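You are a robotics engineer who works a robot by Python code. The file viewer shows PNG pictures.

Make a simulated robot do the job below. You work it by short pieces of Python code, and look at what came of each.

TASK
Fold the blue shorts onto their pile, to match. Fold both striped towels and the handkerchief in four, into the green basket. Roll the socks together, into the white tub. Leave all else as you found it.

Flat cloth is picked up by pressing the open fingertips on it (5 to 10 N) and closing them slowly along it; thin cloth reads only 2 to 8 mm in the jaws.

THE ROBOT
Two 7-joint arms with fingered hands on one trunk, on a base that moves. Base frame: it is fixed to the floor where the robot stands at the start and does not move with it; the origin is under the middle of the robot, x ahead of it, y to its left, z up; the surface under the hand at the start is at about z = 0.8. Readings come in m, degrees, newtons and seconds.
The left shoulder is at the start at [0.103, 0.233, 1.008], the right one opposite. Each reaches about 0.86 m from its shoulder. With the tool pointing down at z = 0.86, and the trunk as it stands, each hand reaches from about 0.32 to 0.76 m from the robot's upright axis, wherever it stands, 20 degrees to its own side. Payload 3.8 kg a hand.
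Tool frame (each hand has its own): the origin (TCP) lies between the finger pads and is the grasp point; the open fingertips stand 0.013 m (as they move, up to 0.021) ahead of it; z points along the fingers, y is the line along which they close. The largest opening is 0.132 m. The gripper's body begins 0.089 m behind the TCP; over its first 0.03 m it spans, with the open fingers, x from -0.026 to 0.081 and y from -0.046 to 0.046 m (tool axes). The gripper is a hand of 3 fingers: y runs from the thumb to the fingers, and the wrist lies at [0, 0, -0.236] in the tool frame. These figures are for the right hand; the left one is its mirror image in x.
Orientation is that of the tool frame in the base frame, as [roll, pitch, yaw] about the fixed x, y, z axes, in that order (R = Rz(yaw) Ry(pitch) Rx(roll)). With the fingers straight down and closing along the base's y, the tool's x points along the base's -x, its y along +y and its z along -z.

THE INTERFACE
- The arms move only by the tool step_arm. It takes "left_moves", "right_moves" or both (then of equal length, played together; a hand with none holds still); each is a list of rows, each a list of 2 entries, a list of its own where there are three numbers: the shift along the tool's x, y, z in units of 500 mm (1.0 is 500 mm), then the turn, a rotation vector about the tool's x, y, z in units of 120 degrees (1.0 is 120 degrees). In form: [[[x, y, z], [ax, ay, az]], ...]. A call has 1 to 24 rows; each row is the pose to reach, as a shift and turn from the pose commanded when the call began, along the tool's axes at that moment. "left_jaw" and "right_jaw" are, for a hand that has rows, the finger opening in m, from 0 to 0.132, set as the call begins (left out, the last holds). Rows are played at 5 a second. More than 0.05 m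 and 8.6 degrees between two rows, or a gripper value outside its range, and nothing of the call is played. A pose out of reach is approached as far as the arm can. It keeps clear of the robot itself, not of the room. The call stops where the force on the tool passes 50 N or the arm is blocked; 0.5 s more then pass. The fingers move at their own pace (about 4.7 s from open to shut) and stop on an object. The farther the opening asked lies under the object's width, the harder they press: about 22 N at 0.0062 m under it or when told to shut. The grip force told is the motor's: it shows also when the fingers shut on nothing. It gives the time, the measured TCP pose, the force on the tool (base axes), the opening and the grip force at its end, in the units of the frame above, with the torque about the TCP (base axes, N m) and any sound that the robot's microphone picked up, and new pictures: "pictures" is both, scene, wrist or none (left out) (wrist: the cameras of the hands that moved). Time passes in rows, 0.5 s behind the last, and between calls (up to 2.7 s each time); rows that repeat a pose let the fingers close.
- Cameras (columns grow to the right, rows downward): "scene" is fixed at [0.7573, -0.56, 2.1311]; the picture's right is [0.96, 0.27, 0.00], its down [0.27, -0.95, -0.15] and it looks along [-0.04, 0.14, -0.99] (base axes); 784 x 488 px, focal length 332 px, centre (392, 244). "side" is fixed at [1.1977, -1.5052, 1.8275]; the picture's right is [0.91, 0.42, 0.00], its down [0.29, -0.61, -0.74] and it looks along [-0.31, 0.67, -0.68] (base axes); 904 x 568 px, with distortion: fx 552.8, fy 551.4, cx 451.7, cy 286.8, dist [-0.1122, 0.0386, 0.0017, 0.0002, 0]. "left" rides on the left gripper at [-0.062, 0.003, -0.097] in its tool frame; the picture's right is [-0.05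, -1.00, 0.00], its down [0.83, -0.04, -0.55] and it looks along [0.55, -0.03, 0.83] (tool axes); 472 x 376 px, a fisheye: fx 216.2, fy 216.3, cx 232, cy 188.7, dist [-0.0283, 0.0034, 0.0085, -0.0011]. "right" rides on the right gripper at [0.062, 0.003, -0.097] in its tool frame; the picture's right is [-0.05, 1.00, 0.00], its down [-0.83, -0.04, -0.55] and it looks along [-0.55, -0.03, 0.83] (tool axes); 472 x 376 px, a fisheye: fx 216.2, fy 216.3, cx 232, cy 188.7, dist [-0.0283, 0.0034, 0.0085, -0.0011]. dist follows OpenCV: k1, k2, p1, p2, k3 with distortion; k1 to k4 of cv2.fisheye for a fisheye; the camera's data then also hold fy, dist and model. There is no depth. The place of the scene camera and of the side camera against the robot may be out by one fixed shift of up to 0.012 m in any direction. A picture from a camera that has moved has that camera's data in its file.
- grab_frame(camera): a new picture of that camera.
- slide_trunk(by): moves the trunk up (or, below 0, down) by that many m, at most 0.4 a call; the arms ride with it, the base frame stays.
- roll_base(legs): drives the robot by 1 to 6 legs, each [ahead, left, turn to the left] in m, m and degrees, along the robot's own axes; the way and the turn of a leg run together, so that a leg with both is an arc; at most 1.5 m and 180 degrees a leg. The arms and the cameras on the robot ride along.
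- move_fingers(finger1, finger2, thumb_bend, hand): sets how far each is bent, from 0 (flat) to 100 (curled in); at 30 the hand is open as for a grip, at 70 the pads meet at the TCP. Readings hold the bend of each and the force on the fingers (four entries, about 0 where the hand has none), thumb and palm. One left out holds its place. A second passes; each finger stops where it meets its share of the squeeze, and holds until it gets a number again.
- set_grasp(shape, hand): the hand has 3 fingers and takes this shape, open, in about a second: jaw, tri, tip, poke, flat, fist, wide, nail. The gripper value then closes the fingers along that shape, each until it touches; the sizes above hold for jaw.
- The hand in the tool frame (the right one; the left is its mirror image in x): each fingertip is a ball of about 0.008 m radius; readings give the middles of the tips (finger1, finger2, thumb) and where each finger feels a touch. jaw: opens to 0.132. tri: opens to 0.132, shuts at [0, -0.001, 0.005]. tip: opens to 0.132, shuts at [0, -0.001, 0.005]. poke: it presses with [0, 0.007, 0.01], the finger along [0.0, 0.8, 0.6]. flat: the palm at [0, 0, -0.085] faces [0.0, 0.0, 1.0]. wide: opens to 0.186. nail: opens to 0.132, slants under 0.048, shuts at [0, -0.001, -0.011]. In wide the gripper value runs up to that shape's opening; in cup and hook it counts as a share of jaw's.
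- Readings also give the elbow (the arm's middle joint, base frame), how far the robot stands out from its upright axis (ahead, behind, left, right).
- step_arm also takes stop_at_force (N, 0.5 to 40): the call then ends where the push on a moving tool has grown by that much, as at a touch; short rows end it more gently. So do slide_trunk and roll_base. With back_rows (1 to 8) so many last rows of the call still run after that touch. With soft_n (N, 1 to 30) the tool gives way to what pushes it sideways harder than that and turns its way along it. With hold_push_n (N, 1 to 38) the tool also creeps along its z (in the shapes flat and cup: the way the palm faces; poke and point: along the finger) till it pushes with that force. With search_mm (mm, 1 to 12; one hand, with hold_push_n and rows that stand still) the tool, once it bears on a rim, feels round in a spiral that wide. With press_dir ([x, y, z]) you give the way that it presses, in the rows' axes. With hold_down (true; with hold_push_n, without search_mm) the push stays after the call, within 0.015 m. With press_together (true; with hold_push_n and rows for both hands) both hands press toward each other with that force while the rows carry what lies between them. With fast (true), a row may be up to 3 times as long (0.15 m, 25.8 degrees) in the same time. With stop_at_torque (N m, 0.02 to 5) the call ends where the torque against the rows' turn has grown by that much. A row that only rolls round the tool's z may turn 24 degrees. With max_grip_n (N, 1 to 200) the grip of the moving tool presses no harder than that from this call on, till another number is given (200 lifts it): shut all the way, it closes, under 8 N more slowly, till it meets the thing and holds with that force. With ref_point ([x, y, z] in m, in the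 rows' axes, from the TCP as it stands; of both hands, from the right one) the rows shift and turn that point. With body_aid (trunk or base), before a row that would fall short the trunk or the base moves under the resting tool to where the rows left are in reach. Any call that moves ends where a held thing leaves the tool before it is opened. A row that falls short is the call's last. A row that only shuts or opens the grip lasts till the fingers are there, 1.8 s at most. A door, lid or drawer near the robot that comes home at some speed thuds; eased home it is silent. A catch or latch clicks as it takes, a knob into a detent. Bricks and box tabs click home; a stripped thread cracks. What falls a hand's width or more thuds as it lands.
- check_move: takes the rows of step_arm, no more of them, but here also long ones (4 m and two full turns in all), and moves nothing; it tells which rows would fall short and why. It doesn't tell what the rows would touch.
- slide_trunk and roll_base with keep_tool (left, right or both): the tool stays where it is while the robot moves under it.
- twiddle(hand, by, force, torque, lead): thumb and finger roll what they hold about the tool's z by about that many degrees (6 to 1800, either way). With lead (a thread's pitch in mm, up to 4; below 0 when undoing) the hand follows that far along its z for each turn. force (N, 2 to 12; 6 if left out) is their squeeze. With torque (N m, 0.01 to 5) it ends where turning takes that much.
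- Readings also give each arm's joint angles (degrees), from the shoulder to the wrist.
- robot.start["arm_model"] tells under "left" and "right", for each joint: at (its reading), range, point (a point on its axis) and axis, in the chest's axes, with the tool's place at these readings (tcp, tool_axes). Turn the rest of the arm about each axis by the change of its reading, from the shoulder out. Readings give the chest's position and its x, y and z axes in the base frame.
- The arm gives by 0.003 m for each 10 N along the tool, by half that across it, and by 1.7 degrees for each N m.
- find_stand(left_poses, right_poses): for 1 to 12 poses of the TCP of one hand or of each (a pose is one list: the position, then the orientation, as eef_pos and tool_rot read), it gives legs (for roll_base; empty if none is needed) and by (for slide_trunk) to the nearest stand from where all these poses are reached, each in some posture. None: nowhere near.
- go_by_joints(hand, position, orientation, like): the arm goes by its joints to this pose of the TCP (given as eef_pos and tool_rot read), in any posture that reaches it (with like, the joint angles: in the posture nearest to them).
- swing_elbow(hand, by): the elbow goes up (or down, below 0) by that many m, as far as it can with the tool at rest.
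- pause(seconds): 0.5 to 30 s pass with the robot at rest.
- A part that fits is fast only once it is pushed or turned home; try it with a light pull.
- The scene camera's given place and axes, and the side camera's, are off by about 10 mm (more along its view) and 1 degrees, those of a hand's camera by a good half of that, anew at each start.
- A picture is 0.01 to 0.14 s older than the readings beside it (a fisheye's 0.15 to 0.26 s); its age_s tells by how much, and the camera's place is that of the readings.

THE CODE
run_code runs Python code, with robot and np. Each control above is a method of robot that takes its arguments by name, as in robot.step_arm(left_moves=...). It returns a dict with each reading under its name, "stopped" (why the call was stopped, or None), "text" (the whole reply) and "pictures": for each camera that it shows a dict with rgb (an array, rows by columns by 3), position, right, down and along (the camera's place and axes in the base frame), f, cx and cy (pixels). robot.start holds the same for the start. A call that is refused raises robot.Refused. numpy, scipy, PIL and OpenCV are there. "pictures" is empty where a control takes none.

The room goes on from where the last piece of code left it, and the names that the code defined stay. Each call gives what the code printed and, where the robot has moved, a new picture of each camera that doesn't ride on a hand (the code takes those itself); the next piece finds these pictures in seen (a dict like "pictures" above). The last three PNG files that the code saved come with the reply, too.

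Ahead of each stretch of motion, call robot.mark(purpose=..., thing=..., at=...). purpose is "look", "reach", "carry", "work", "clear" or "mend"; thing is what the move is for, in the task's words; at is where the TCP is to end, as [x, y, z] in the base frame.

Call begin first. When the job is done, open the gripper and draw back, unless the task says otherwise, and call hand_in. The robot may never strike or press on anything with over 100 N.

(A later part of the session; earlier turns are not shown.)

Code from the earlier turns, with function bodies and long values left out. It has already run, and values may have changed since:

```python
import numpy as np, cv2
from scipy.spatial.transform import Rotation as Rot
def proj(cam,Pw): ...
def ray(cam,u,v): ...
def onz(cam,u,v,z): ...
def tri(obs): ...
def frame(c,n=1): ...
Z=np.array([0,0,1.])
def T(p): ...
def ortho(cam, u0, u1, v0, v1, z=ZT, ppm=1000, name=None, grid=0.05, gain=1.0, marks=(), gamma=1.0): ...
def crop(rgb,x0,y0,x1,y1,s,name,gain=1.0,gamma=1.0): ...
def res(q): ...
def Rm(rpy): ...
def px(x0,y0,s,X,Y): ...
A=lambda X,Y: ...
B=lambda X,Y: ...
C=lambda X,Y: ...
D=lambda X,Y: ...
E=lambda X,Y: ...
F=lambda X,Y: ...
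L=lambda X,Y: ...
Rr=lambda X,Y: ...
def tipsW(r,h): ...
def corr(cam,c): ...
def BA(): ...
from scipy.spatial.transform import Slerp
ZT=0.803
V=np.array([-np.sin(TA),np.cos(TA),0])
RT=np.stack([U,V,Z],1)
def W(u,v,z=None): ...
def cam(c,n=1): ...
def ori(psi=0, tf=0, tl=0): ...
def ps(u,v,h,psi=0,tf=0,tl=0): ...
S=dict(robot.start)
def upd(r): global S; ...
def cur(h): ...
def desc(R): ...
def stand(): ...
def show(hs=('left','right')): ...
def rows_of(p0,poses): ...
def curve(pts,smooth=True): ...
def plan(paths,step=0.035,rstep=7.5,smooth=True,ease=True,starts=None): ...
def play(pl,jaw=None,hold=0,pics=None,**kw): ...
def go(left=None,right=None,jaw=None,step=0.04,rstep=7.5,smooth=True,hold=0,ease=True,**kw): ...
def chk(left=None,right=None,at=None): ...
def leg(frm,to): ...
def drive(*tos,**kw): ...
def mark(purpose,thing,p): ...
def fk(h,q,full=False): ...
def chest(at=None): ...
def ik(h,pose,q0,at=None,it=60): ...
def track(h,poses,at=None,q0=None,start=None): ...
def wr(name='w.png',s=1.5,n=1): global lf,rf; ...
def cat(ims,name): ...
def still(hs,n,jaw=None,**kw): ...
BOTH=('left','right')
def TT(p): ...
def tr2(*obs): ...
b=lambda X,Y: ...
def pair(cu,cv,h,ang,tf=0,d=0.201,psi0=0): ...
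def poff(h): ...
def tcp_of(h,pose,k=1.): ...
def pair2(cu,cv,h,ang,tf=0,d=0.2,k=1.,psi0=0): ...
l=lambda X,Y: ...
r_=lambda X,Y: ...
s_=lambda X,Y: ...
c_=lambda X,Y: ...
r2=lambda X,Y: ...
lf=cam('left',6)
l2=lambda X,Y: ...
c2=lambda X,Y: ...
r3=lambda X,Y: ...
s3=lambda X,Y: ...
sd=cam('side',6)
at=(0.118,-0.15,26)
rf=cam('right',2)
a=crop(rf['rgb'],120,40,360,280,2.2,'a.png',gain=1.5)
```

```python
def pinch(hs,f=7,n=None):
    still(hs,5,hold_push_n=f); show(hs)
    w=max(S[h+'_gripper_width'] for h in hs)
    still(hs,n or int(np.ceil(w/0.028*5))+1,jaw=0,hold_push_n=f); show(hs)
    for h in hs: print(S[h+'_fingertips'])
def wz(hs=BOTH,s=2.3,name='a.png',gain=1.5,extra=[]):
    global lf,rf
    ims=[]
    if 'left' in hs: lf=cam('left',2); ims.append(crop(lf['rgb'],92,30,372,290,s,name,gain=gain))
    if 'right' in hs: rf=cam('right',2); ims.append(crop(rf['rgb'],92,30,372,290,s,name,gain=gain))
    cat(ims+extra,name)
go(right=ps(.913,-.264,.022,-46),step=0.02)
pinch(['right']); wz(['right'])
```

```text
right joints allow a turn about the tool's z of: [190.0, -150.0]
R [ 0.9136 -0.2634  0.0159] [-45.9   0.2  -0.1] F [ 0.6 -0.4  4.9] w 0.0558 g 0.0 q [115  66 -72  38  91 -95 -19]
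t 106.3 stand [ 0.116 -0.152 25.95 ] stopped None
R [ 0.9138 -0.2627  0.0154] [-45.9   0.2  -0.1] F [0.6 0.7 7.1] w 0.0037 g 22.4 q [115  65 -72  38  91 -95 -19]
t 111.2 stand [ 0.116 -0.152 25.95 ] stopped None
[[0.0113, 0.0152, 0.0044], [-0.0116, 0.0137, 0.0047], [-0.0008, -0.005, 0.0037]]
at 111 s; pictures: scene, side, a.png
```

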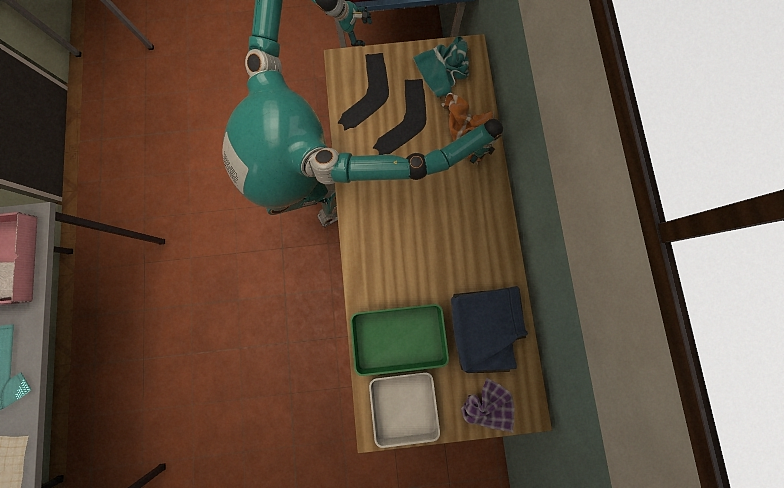

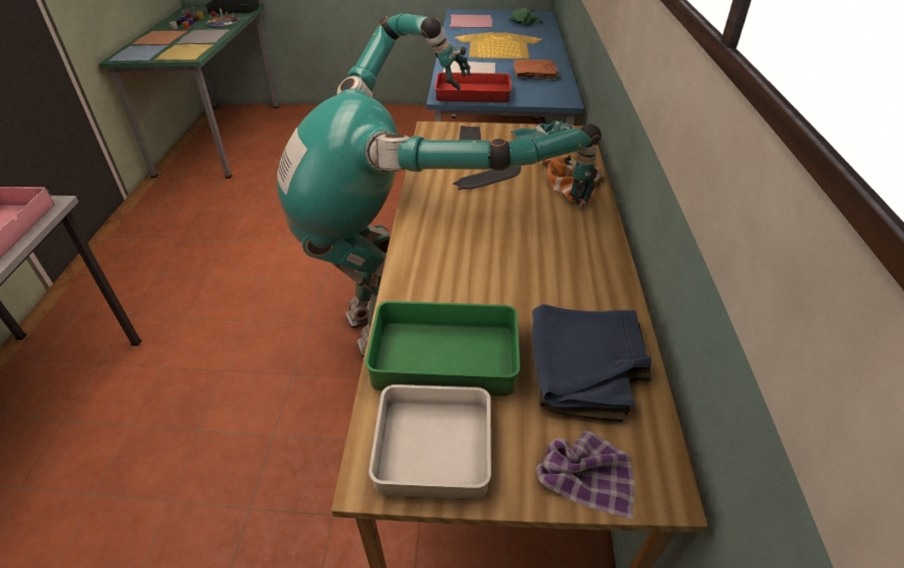

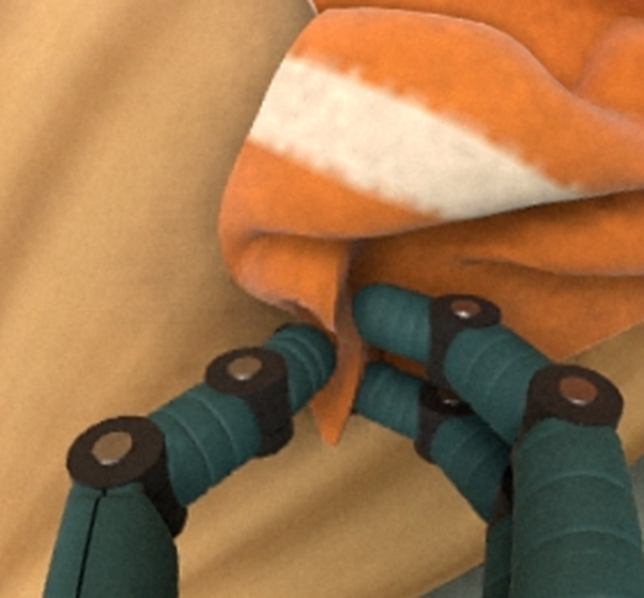

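```python
path=[ps(.895,-.255,.10,-48,6,2),ps(.865,-.23,.26,-55,25,10),ps(.835,-.20,.43,-60,44,20),ps(.80,-.12,.58,-64,58,28)]
track('right',path)
mark('carry','orange striped towel',ps(.74,-.68,.58))
go(right=path,step=0.035); show(['right'])
sd=cam('side',2); a=crop(sd['rgb'],440,0,680,230,2.5,'a.png',gain=1.4); wz(['right'],extra=[a])
```

```text
r [ 0.895 -0.255  0.1  ] [-48.   6.   2.] [120  75 -69  55  91 -98  -7] OK
r [ 0.865 -0.23   0.26 ] [-55.  25.  10.] [132  84 -63  75  87 -98  12] OK
r [ 0.835 -0.2    0.43 ] [-60.  44.  20.] [147  81 -58  75  79 -98  20] OK
r [ 0.8  -0.12  0.58] [-64.  58.  28.] [162  64 -57  60  66 -94  25] OK
right joints allow a turn about the tool's z of: [150.0, -200.0]
R [ 0.8025 -0.1204  0.5765] [-64.2  57.8  27.8] F [ 0.8  0.3 -0.7] w 0.0031 g 21.8 q [162  64 -57  61  66 -94  25]
t 115.4 stand [ 0.116 -0.152 25.95 ] stopped None
at 116 s; pictures: scene, side, a.png
```

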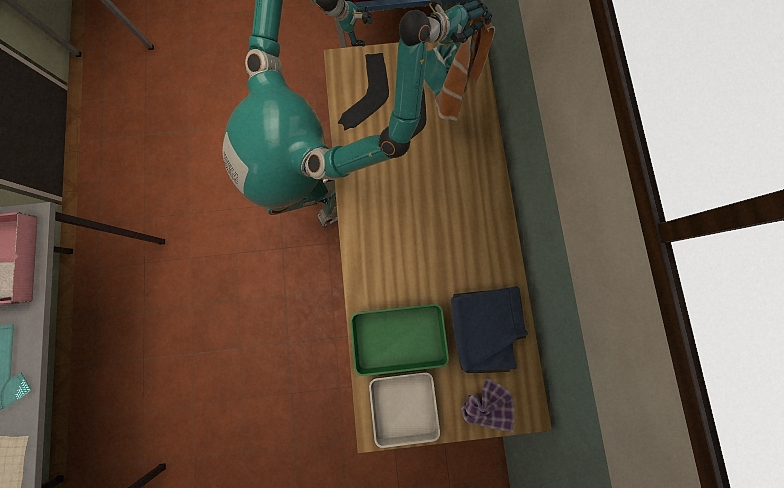

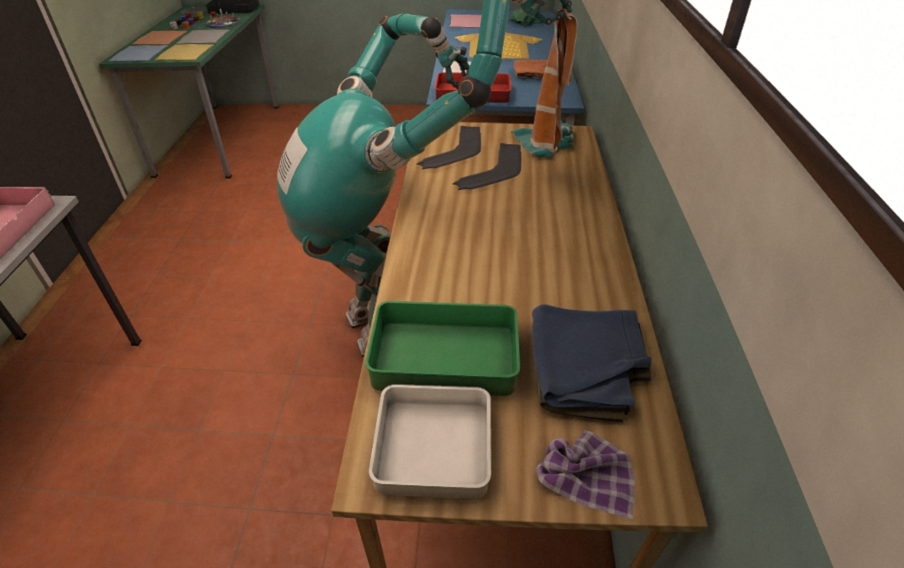

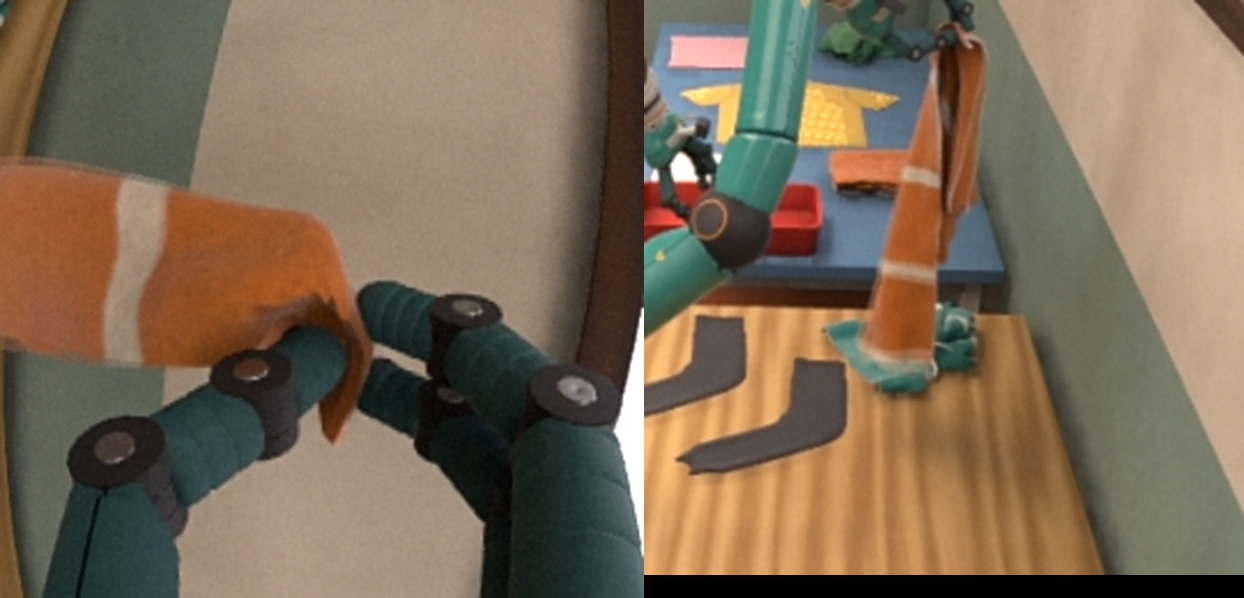

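```python
drive((0.114,-0.46,0)); show()
sd=cam('side',3); sc=cam('scene',3); lf=cam('left',2); rf=cam('right',2)
cat([crop(sd['rgb'],490,60,660,300,3.6,'a.png',gain=1.5),crop(sc['rgb'],420,210,560,330,5,'a.png',gain=1.8)],'a.png'); wr()
```

```text
L [ 0.6044 -0.3257  0.2395] [-50.8  29.9  -0.7] F [-0.4 -0.   0.4] w 0.0595 g 0.1 q [152  73 -75 118 -81  95 -62]
R [ 0.7437 -0.7301  0.5764] [-90.1  64.3  -0.4] F [ 0.9 -0.1 -0.5] w 0.0031 g 22.2 q [162  64 -57  61  66 -94  25]
t 122.3 stand [ 0.118 -0.455 -0.05 ] stopped None
at 125 s; pictures: scene, side, a.png, w.png
```

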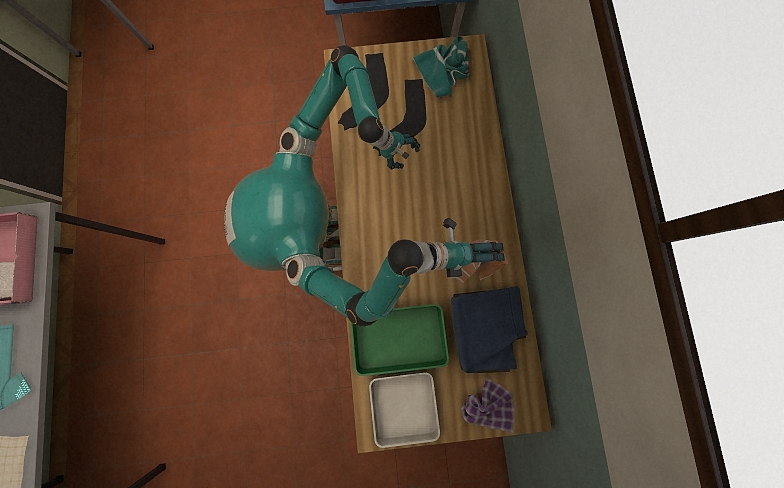

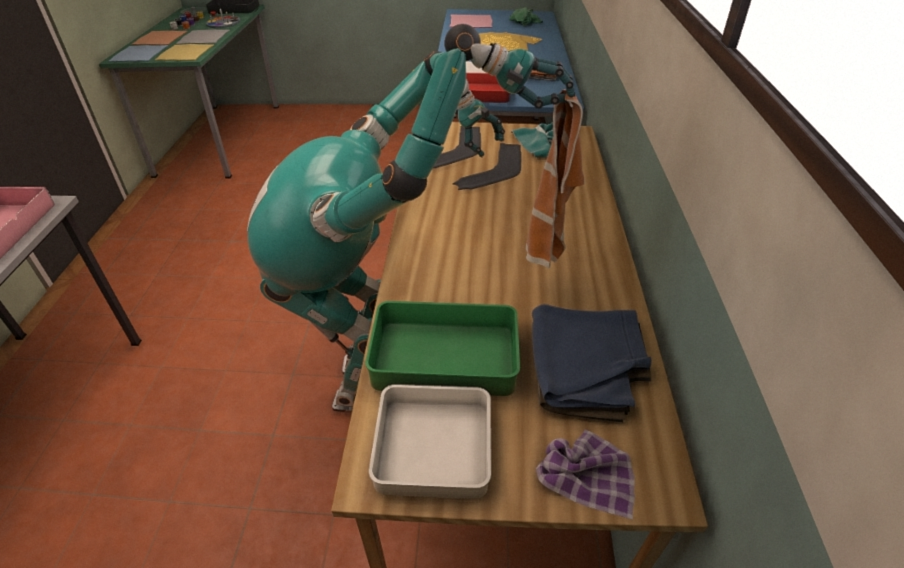

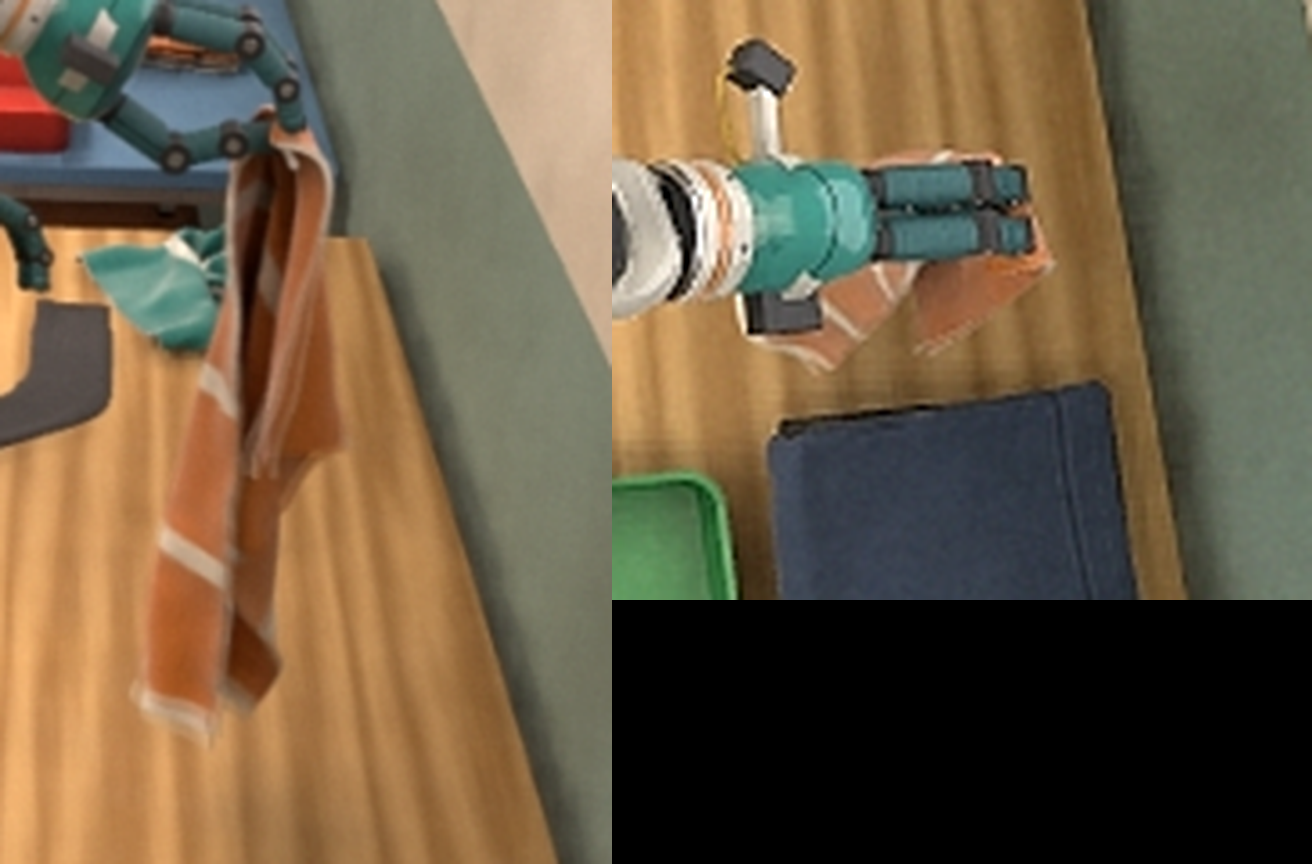

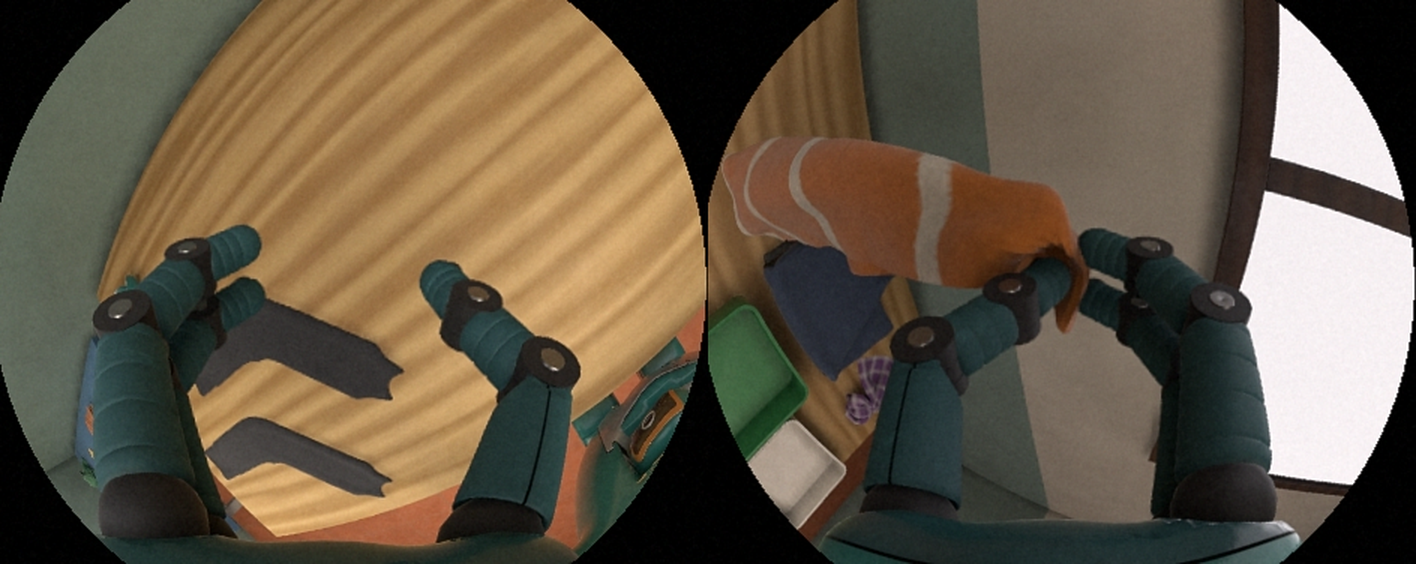

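```python
ims=[]
for i in range(2):
    sd=cam('side',1); ims.append(crop(sd['rgb'],510,80,600,280,4.5,'a.png',gain=1.6))
sc=cam('scene',3); ims.append(crop(sc['rgb'],430,225,520,300,7,'a.png',gain=1.8)); cat(ims,'a.png')
```

```text
at 128 s; pictures: a.png
```

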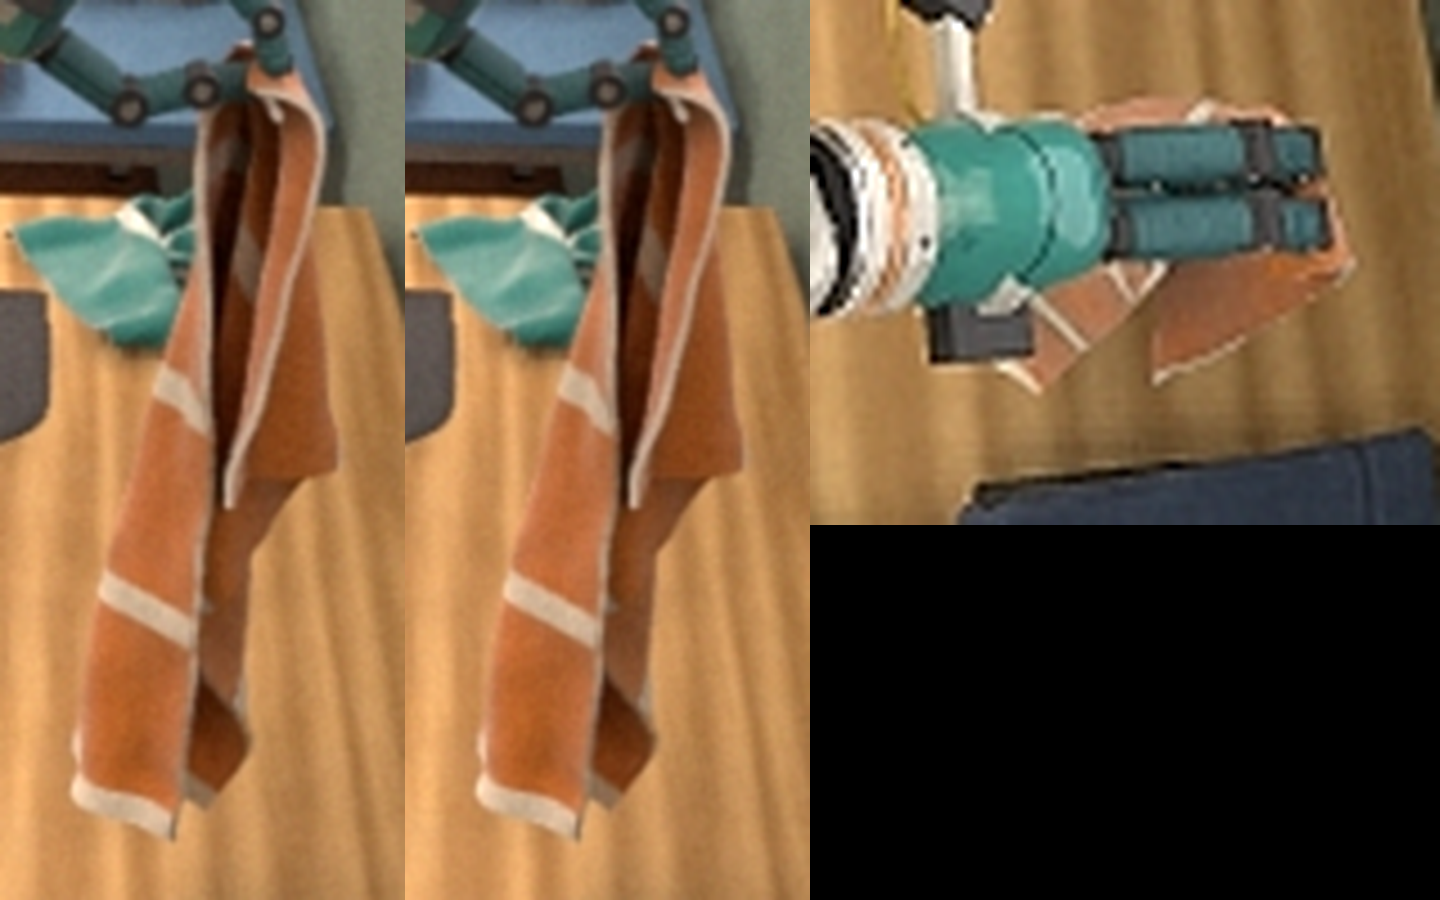

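```python
s4=lambda X,Y:(sd,px(510,80,4.5,X-405,Y)); c4=lambda X,Y:(sc,px(430,225,7,X-810,Y))
print('C');pC=tr2(s4(577,840),c4(1038,394)); print('band');tr2(s4(485,800),c4(998,366)); print('s3');tr2(s4(597,637),c4(1083,350));print('s2');tr2(s4(612,428),c4(1137,303))
print('D');pD=tr2(s4(636,508),c4(1158,385)); print('B',[TT(onz(sd,*s4(612,808)[1],ZT+h)).round(3) for h in(.03,.06,.09)])
pA=TT(cur('right')[0]);print(np.linalg.norm(pC-pA),np.linalg.norm(pD-pA))
```

```text
C
[ 0.7522 -0.7717  0.1475] [array([ 0.2, -0. ]), array([-0.2,  0. ])]
band
[ 0.7152 -0.7566  0.1648] [array([ 6.2, -0.8]), array([-4.4,  0.7])]
s3
[ 0.7489 -0.7567  0.2747] [array([0.1, 0. ]), array([-0.1, -0. ])]
s2
[ 0.7445 -0.7446  0.3941] [array([ 0.6, -0.1]), array([-0.5,  0. ])]
D
[ 0.7555 -0.778   0.3688] [array([ 0.2, -0. ]), array([-0.2,  0. ])]
B [array([ 0.801, -0.6  ,  0.03 ]), array([ 0.794, -0.636,  0.06 ]), array([ 0.787, -0.673,  0.09 ])]
0.4310119695151215 0.21335480318507122
at 128 s; pictures: none, as the robot has not moved
```

```python
def rotz(pose,deg,pos=None):
    return (pose[0] if pos is None else W(pos[0],pos[1],ZT+pos[2]),Rot.from_euler('z',deg,degrees=True).as_matrix()@pose[1])
def hor(u,v,h,az,pitch=0,hand='left'):
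    # tool z horizontal toward azimuth az (table axes), pitch up, camera on top
    z=np.array([np.cos(np.radians(az))*np.cos(np.radians(pitch)),np.sin(np.radians(az))*np.cos(np.radians(pitch)),np.sin(np.radians(pitch))])
    up=np.array([0,0,1.])-z*z[2];up/=np.linalg.norm(up);x=-up if hand=='left' else up
    return (W(u,v,ZT+h),RT@np.stack([x,np.cross(z,x),z],1))
r0=cur('right')
Rp=[rotz(r0,35,(.68,-.65,.585)),rotz(r0,70,(.60,-.57,.59)),rotz(r0,100,(.55,-.51,.59))]
track('right',Rp)
Lp=[ps(.60,-.31,.22,-70,20,-30),ps(.61,-.33,.2,-90,5,-62),hor(.62,-.39,.19,-105),hor(.585,-.51,.185,-110)]
track('left',Lp); chk(left=Lp[:3],right=Rp)
```

```text
r [ 0.68  -0.65   0.585] [-55.1  52.9  36.6] [158  66 -44  62  91 -93   7] OK
r [ 0.6  -0.57  0.59] [-20.1  22.4  60.3] [156  60 -34  55 113 -98  -8] OK
r [ 0.55 -0.51  0.59] [  9.9 -10.8  63.4] [ 158   47  -29   36  125 -109  -25] OK
l [ 0.6  -0.31  0.22] [-70.  20. -30.] [136  93 -68 119 -63  70 -98] OK
l [ 0.61 -0.33  0.2 ] [-90.   5. -62.] [ 115   96  -67  110  -26   53 -152] OK
l [ 0.62 -0.39  0.19] [-105.   -23.3  -86.9] [  87   70  -43   93  -13   64 -170] OK
l [ 0.585 -0.51   0.185] [-110.   -30.8  -84.6] [  95   57  -50   97  -19   52 -166] OK
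every row is in reach
left fingertips at the last pose, as now bent (base frame): [[0.757, -0.137, 1.005], [0.758, -0.136, 0.981], [0.681, -0.144, 0.993]]
right fingertips at the last pose, as now bent (base frame): [[0.682, -0.269, 1.405], [0.703, -0.257, 1.404], [0.698, -0.272, 1.389]]
at 128 s; pictures: scene, side
```

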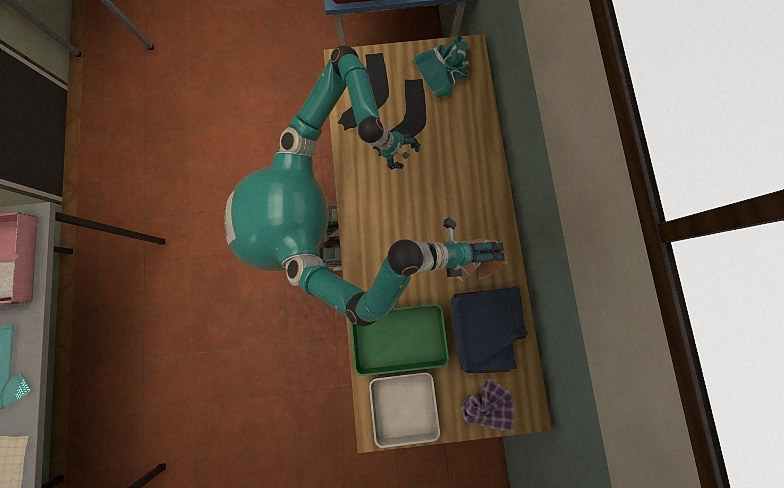

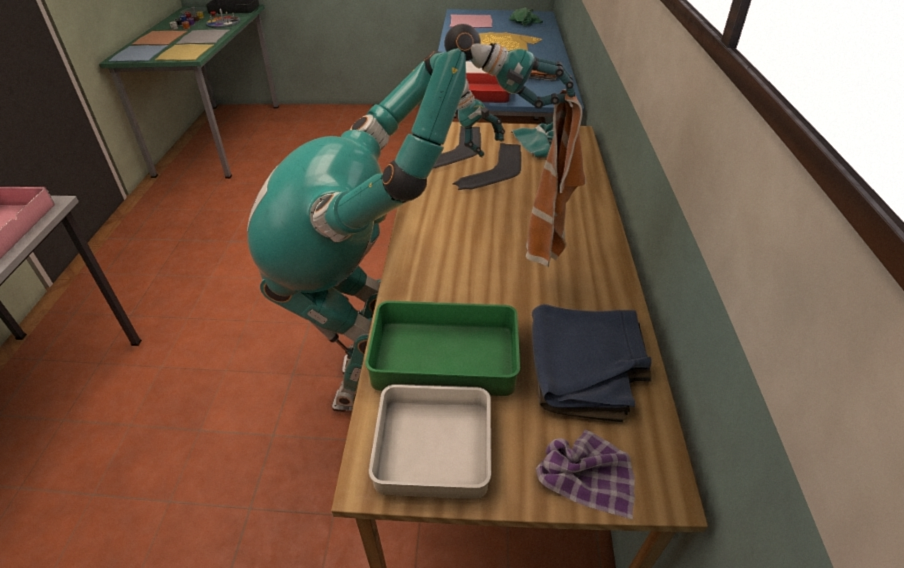

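```python
Rp=[rotz(r0,35,(.68,-.66,.585)),rotz(r0,70,(.605,-.59,.59)),rotz(r0,100,(.55,-.54,.59))]
Lp=[ps(.60,-.31,.22,-70,20,-30),ps(.61,-.33,.2,-90,5,-62),hor(.62,-.40,.19,-108)]
mark('reach','orange striped towel',hor(.585,-.545,.185,-110))
go(left=Lp,right=Rp,step=0.025,rstep=5,jaw={'left':0.05}); show()
```

```text
left joints allow a turn about the tool's z of: [40.0, -360.0] | right joints allow a turn about the tool's z of: [200.0, -140.0]
L [ 0.6194 -0.4004  0.1906] [-108.   -27.7  -85.6] F [ 0.4 -0.3  0.9] w 0.0507 g 0.0 q [  90   68  -45   90  -13   67 -170]
R [ 0.5493 -0.541   0.59  ] [  9.9 -10.8  63.3] F [0.2 0.  0.6] w 0.0027 g 21.7 q [ 158   48  -26   34  123 -113  -26]
t 132.6 stand [ 0.118 -0.456 -0.05 ] stopped None
at 133 s; pictures: scene, side
```

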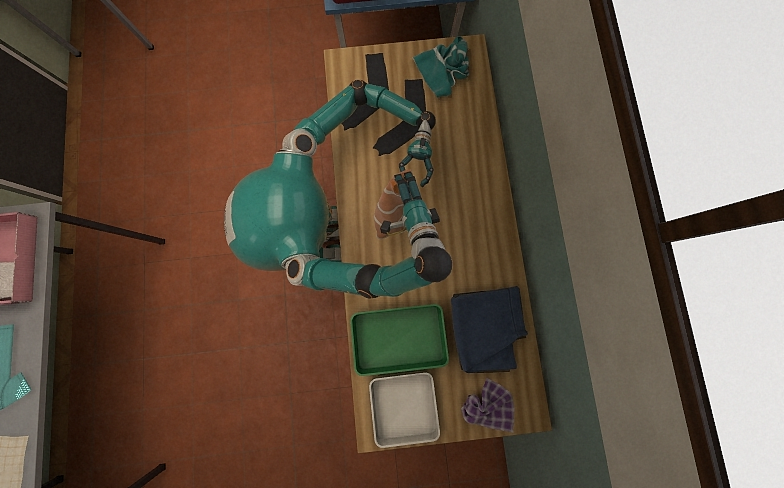

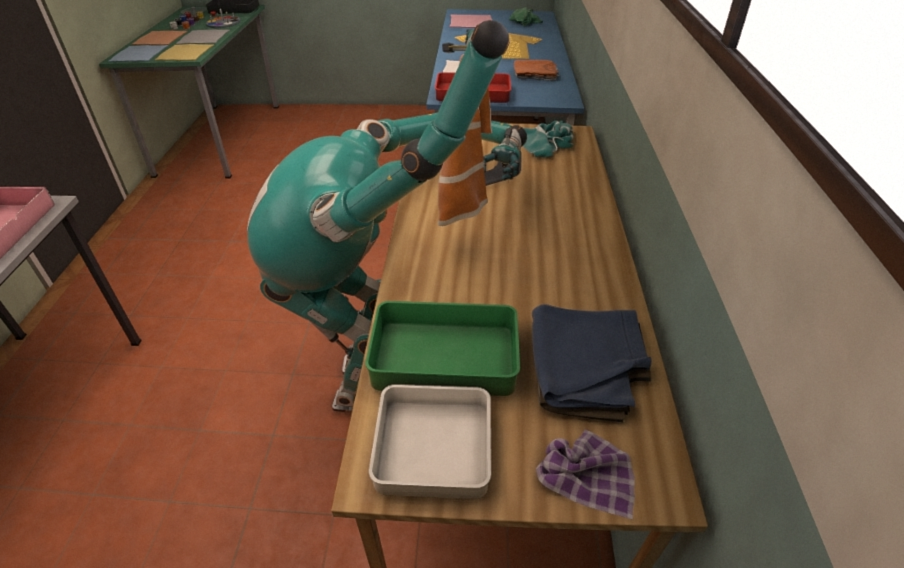

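```python
sd=cam('side',2); sc=cam('scene',3); lf=cam('left',2)
cat([crop(lf['rgb'],60,0,410,300,2.6,'a.png',gain=1.4),crop(sd['rgb'],430,130,550,270,5.5,'a.png',gain=1.5)],'a.png')
```

```text
at 136 s; pictures: a.png
```

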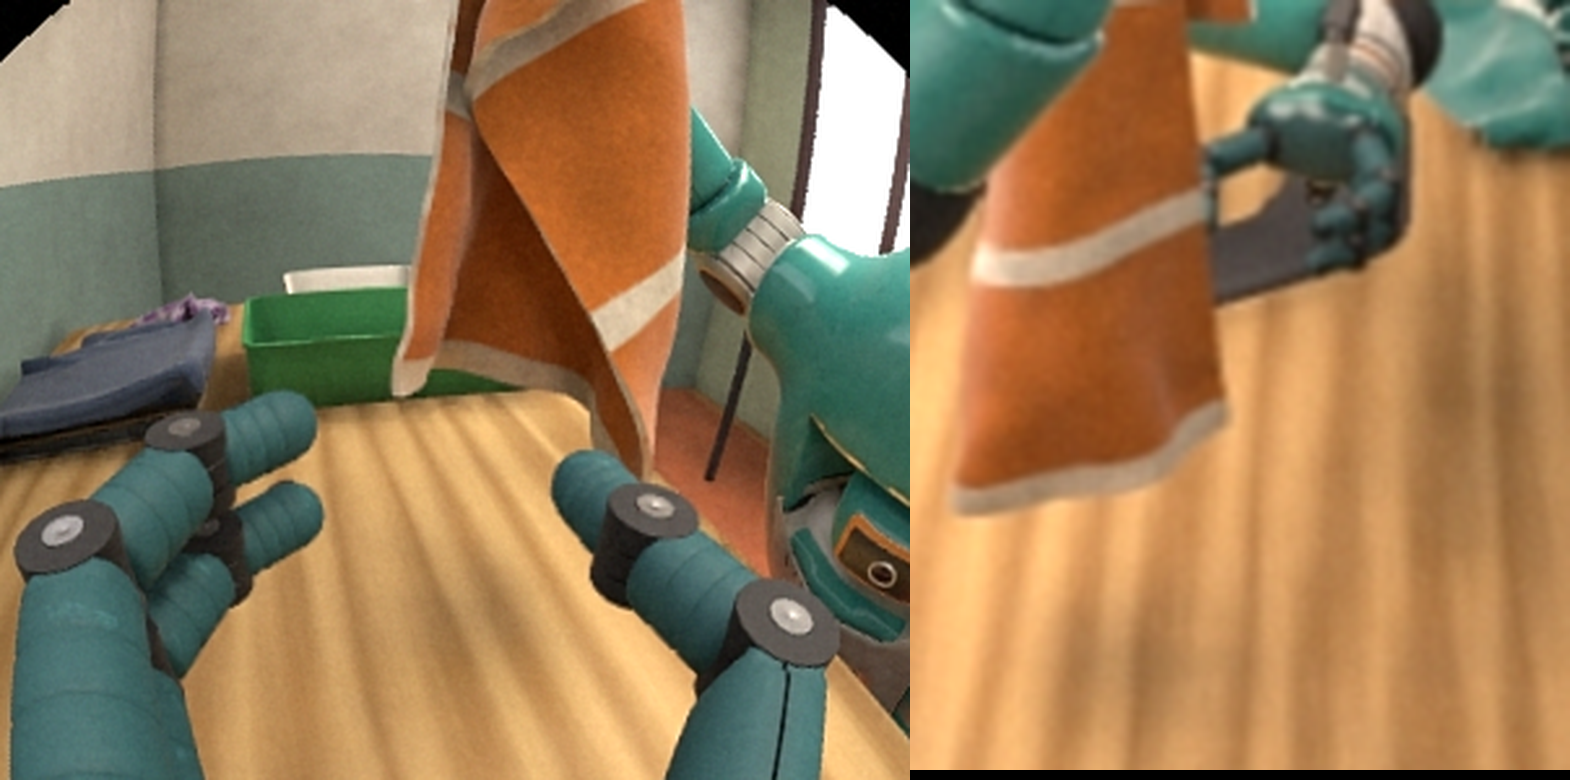

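```python
l5=lambda X,Y:(lf,px(60,0,2.6,X,Y)); s5=lambda X,Y:(sd,px(430,130,5.5,X-910,Y))
pC=tr2(l5(398,397),s5(1228,426)); p3=tr2(l5(447,85),s5(1206,202))
for X,Y in[(425,388),(440,362)]: print([TT(onz(lf,*l5(X,Y)[1],ZT+h)).round(3) for h in(pC[2]-.003,pC[2]+.003)])
for X,Y in[(1160,475),(1100,495)]: print([TT(onz(sd,*s5(X,Y)[1],ZT+h)).round(3) for h in(pC[2]-.003,pC[2]+.003)])
sd2=cam('side',1); lf2=cam('left',1); print(np.abs(lf2['rgb'].astype(float)-lf['rgb']).mean())
```

```text
[ 0.5988 -0.5269  0.1525] [array([-1. ,  0.2]), array([-0.4, -0.1])]
[ 0.5824 -0.5331  0.288 ] [array([-1.5,  0.8]), array([-0.5, -0.4])]
[array([ 0.581, -0.541,  0.149]), array([ 0.585, -0.528,  0.155])]
[array([ 0.563, -0.574,  0.149]), array([ 0.569, -0.558,  0.155])]
[array([ 0.566, -0.569,  0.149]), array([ 0.566, -0.577,  0.155])]
[array([ 0.537, -0.587,  0.149]), array([ 0.537, -0.596,  0.155])]
8.550575114196418
at 139 s; pictures: none, as the robot has not moved
```

```python
e=hor(.586,-.544,.18,-113)
go(left=[hor(.612,-.48,.183,-112),e],step=0.022); show(['left'])
lf=cam('left',1); a=crop(lf['rgb'],92,30,372,290,2.3,'a.png',gain=1.4)
still(['left'],9,jaw=0); show(['left']); print(S['left_fingertips'])
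wz(['left'],extra=[a])
```

```text
left joints allow a turn about the tool's z of: [30.0, -360.0]
L [ 0.5859 -0.5449  0.1801] [-113.   -35.1  -82.9] F [ 0.5 -0.3  0.7] w 0.0507 g 0.1 q [  92   45  -41   92  -33   58 -157]
t 141.1 stand [ 0.118 -0.456 -0.05 ] stopped None
L [ 0.5861 -0.5445  0.1801] [-112.9  -34.9  -82.9] F [ 0.5 -0.3  0.9] w 0.0 g 22.3 q [  92   45  -41   92  -33   58 -157]
t 145.7 stand [ 0.118 -0.456 -0.05 ] stopped None
[[-0.0119, 0.0046, 0.0059], [0.0123, 0.005, 0.0061], [-0.0001, -0.0071, 0.005]]
at 146 s; pictures: scene, side, a.png
```

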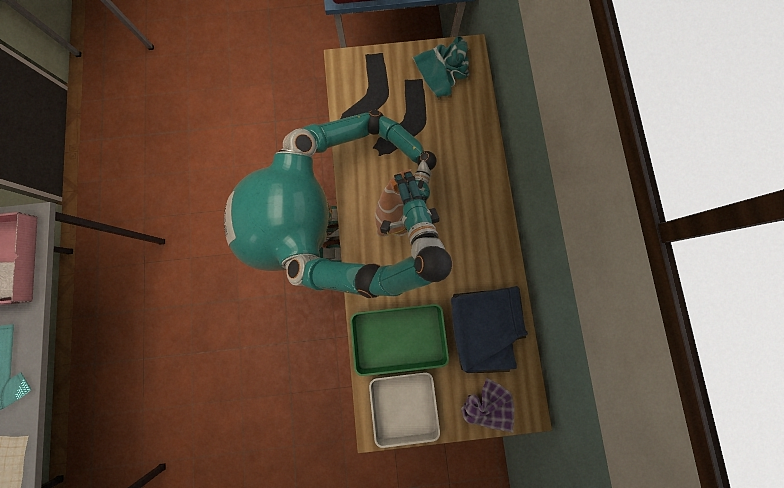

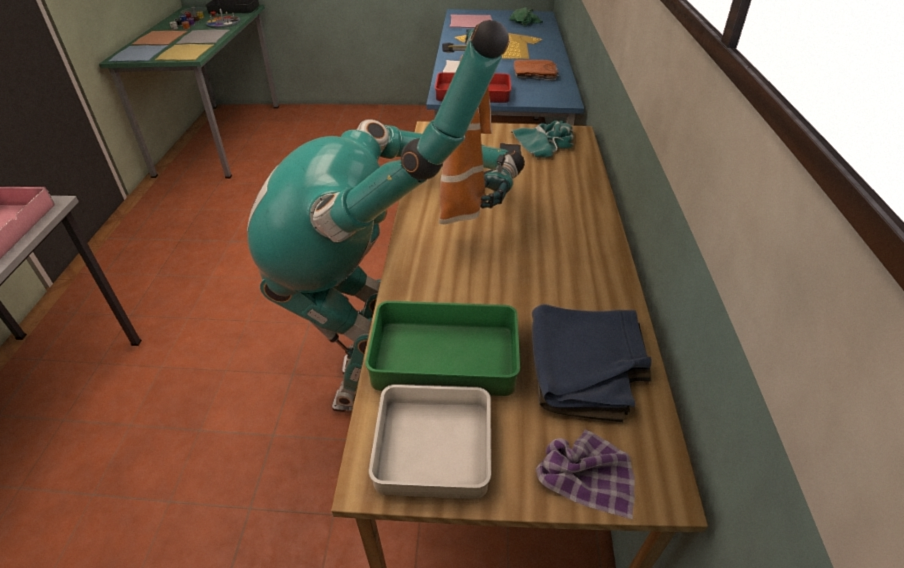

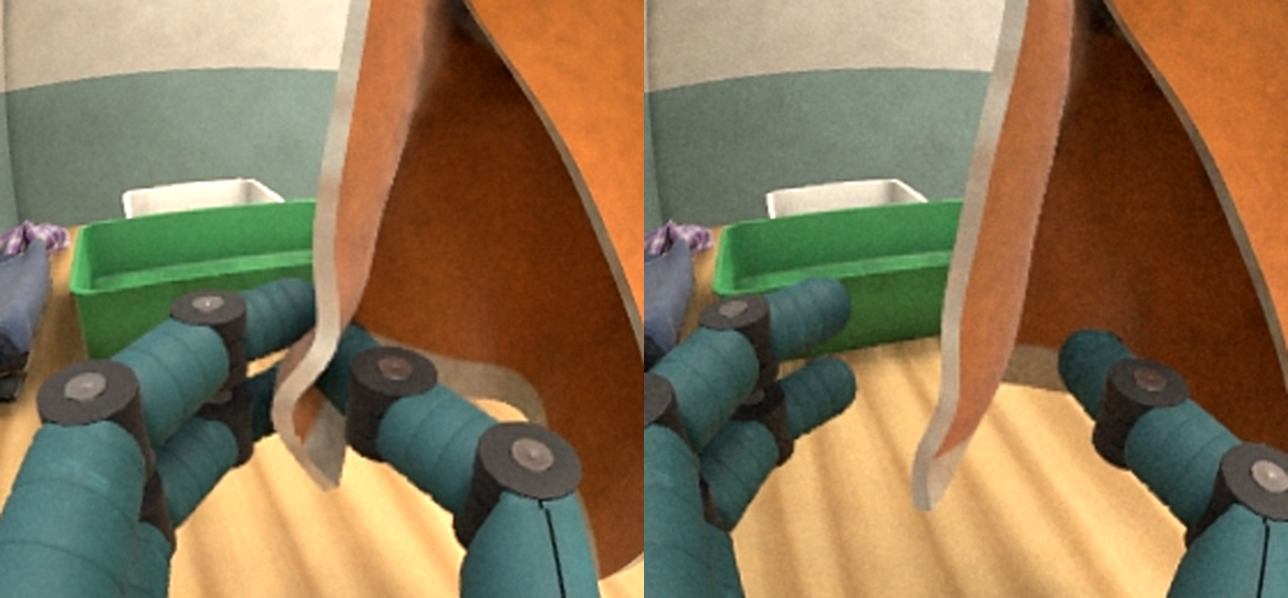

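```python
def blend(a,b,t): return Slerp([0,1],Rot.from_matrix([a,b]))(t).as_matrix()
def swing(c1,d1,RL,RR,n=6,lift=0.05,sag=0.02):
    pl,Rl=cur('left');pr,Rr_=cur('right');c0=(pl+pr)/2;e0=pl-pr;d0=np.linalg.norm(e0);e0/=d0;e1=np.asarray(d1)/np.linalg.norm(d1);dd=np.linalg.norm(d1)
    ax=np.cross(e0,e1);an=np.arctan2(np.linalg.norm(ax),e0@e1);ax/=np.linalg.norm(ax);Lp=[];Rp=[]
    for t in np.linspace(0,1,n+1)[1:]:
        c=c0+(c1-c0)*t+Z*lift*np.sin(np.pi*t);e=Rot.from_rotvec(ax*an*t).apply(e0);d=d0+(dd-d0)*t-sag*np.sin(np.pi*t)
        Lp.append((c+e*d/2,blend(Rl,RL,t)));Rp.append((c-e*d/2,blend(Rr_,RR,t)))
    return Lp,Rp
Lp,Rp=swing(W(.76,-.52,ZT+.36),V*.41,ori(-90,40),ori(-90,40),lift=.03)
track('left',Lp);track('right',Rp)
mark('work','orange striped towel',Rp[-1])
go(left=Lp,right=Rp,step=0.025,rstep=5); show()
```

```text
l [ 0.617 -0.488  0.202] [-107.7  -18.3  -72.5] [ 100   59  -43   95  -39   59 -148] OK
l [ 0.647 -0.438  0.232] [-103.5   -3.7  -60.2] [ 111   67  -47   94  -47   65 -140] OK
l [ 0.676 -0.394  0.264] [-99.8   9.4 -46.6] [ 124   71  -53   91  -58   74 -134] OK
l [ 0.705 -0.358  0.296] [-96.5  20.9 -32. ] [ 135   70  -58   87  -70   83 -130] OK
l [ 0.733 -0.331  0.327] [-93.2  31.1 -16.4] [ 144   66  -64   83  -84   90 -129] OK
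l [ 0.76  -0.315  0.36 ] [-90.  40.  -0.] [ 151   60  -71   78  -97   96 -130] OK
r [ 0.582 -0.589  0.589] [-8.4  5.5 60.5] [ 163   54  -35   32  118 -113  -22] OK
r [ 0.617 -0.632  0.573] [-26.   19.6  53.2] [ 162   59  -40   37  111 -111  -16] OK
r [ 0.652 -0.669  0.541] [-42.9  30.7  42.4] [ 159   65  -45   48  105 -107   -6] OK
r [ 0.687 -0.698  0.493] [-59.1  37.9  29.1] [ 153   71  -49   61   98 -103    6] OK
r [ 0.723 -0.717  0.431] [-74.8  41.   14.6] [ 148   74  -54   72   91 -100   21] OK
r [ 0.76  -0.725  0.36 ] [-90.  40.  -0.] [143  73 -61  79  81 -98  37] OK
left joints allow a turn about the tool's z of: [40.0, -310.0] | right joints allow a turn about the tool's z of: [140.0, -210.0]
L [ 0.7606 -0.3157  0.3596] [-90.3  40.2  -0.2] F [-0.8 -0.9  0. ] w 0.0 g 22.2 q [ 151   59  -70   78  -98   96 -130]
R [ 0.7598 -0.7241  0.3594] [-89.9  40.1   0.2] F [ 0.9  0.5 -0.3] w 0.0027 g 21.6 q [141  72 -57  79  80 -99  37]
t 150.8 stand [ 0.118 -0.456 -0.05 ] stopped None
at 151 s; pictures: scene, side
```

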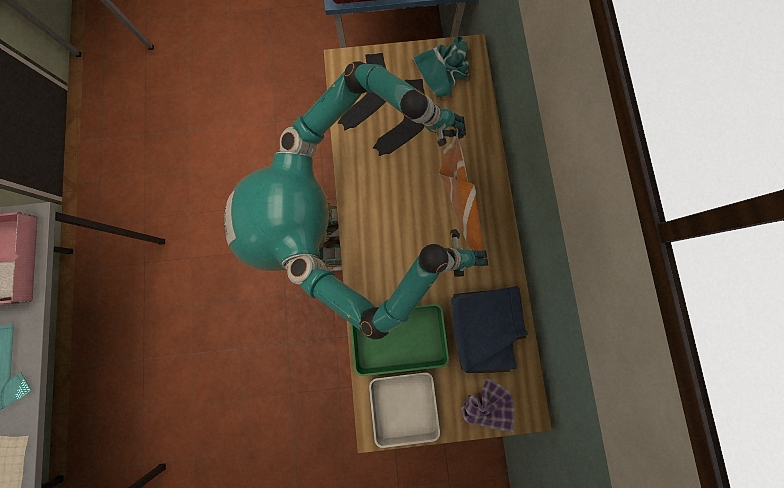

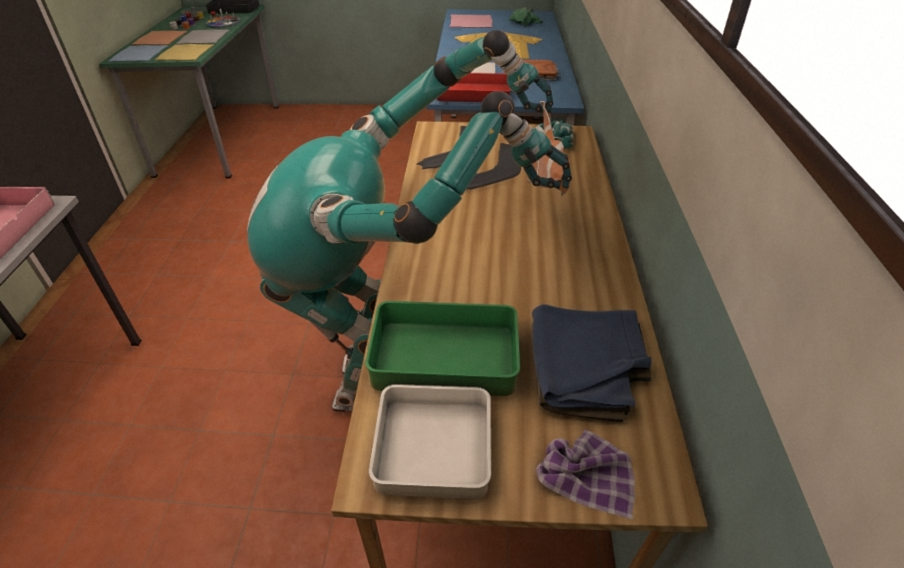

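```python
sd=cam('side',2); sc=cam('scene',3); wr()
cat([crop(sd['rgb'],470,100,630,300,3.5,'a.png',gain=1.5),crop(sc['rgb'],390,130,520,310,3.9,'a.png',gain=1.7)],'a.png')
```

```text
at 152 s; pictures: w.png, a.png
```

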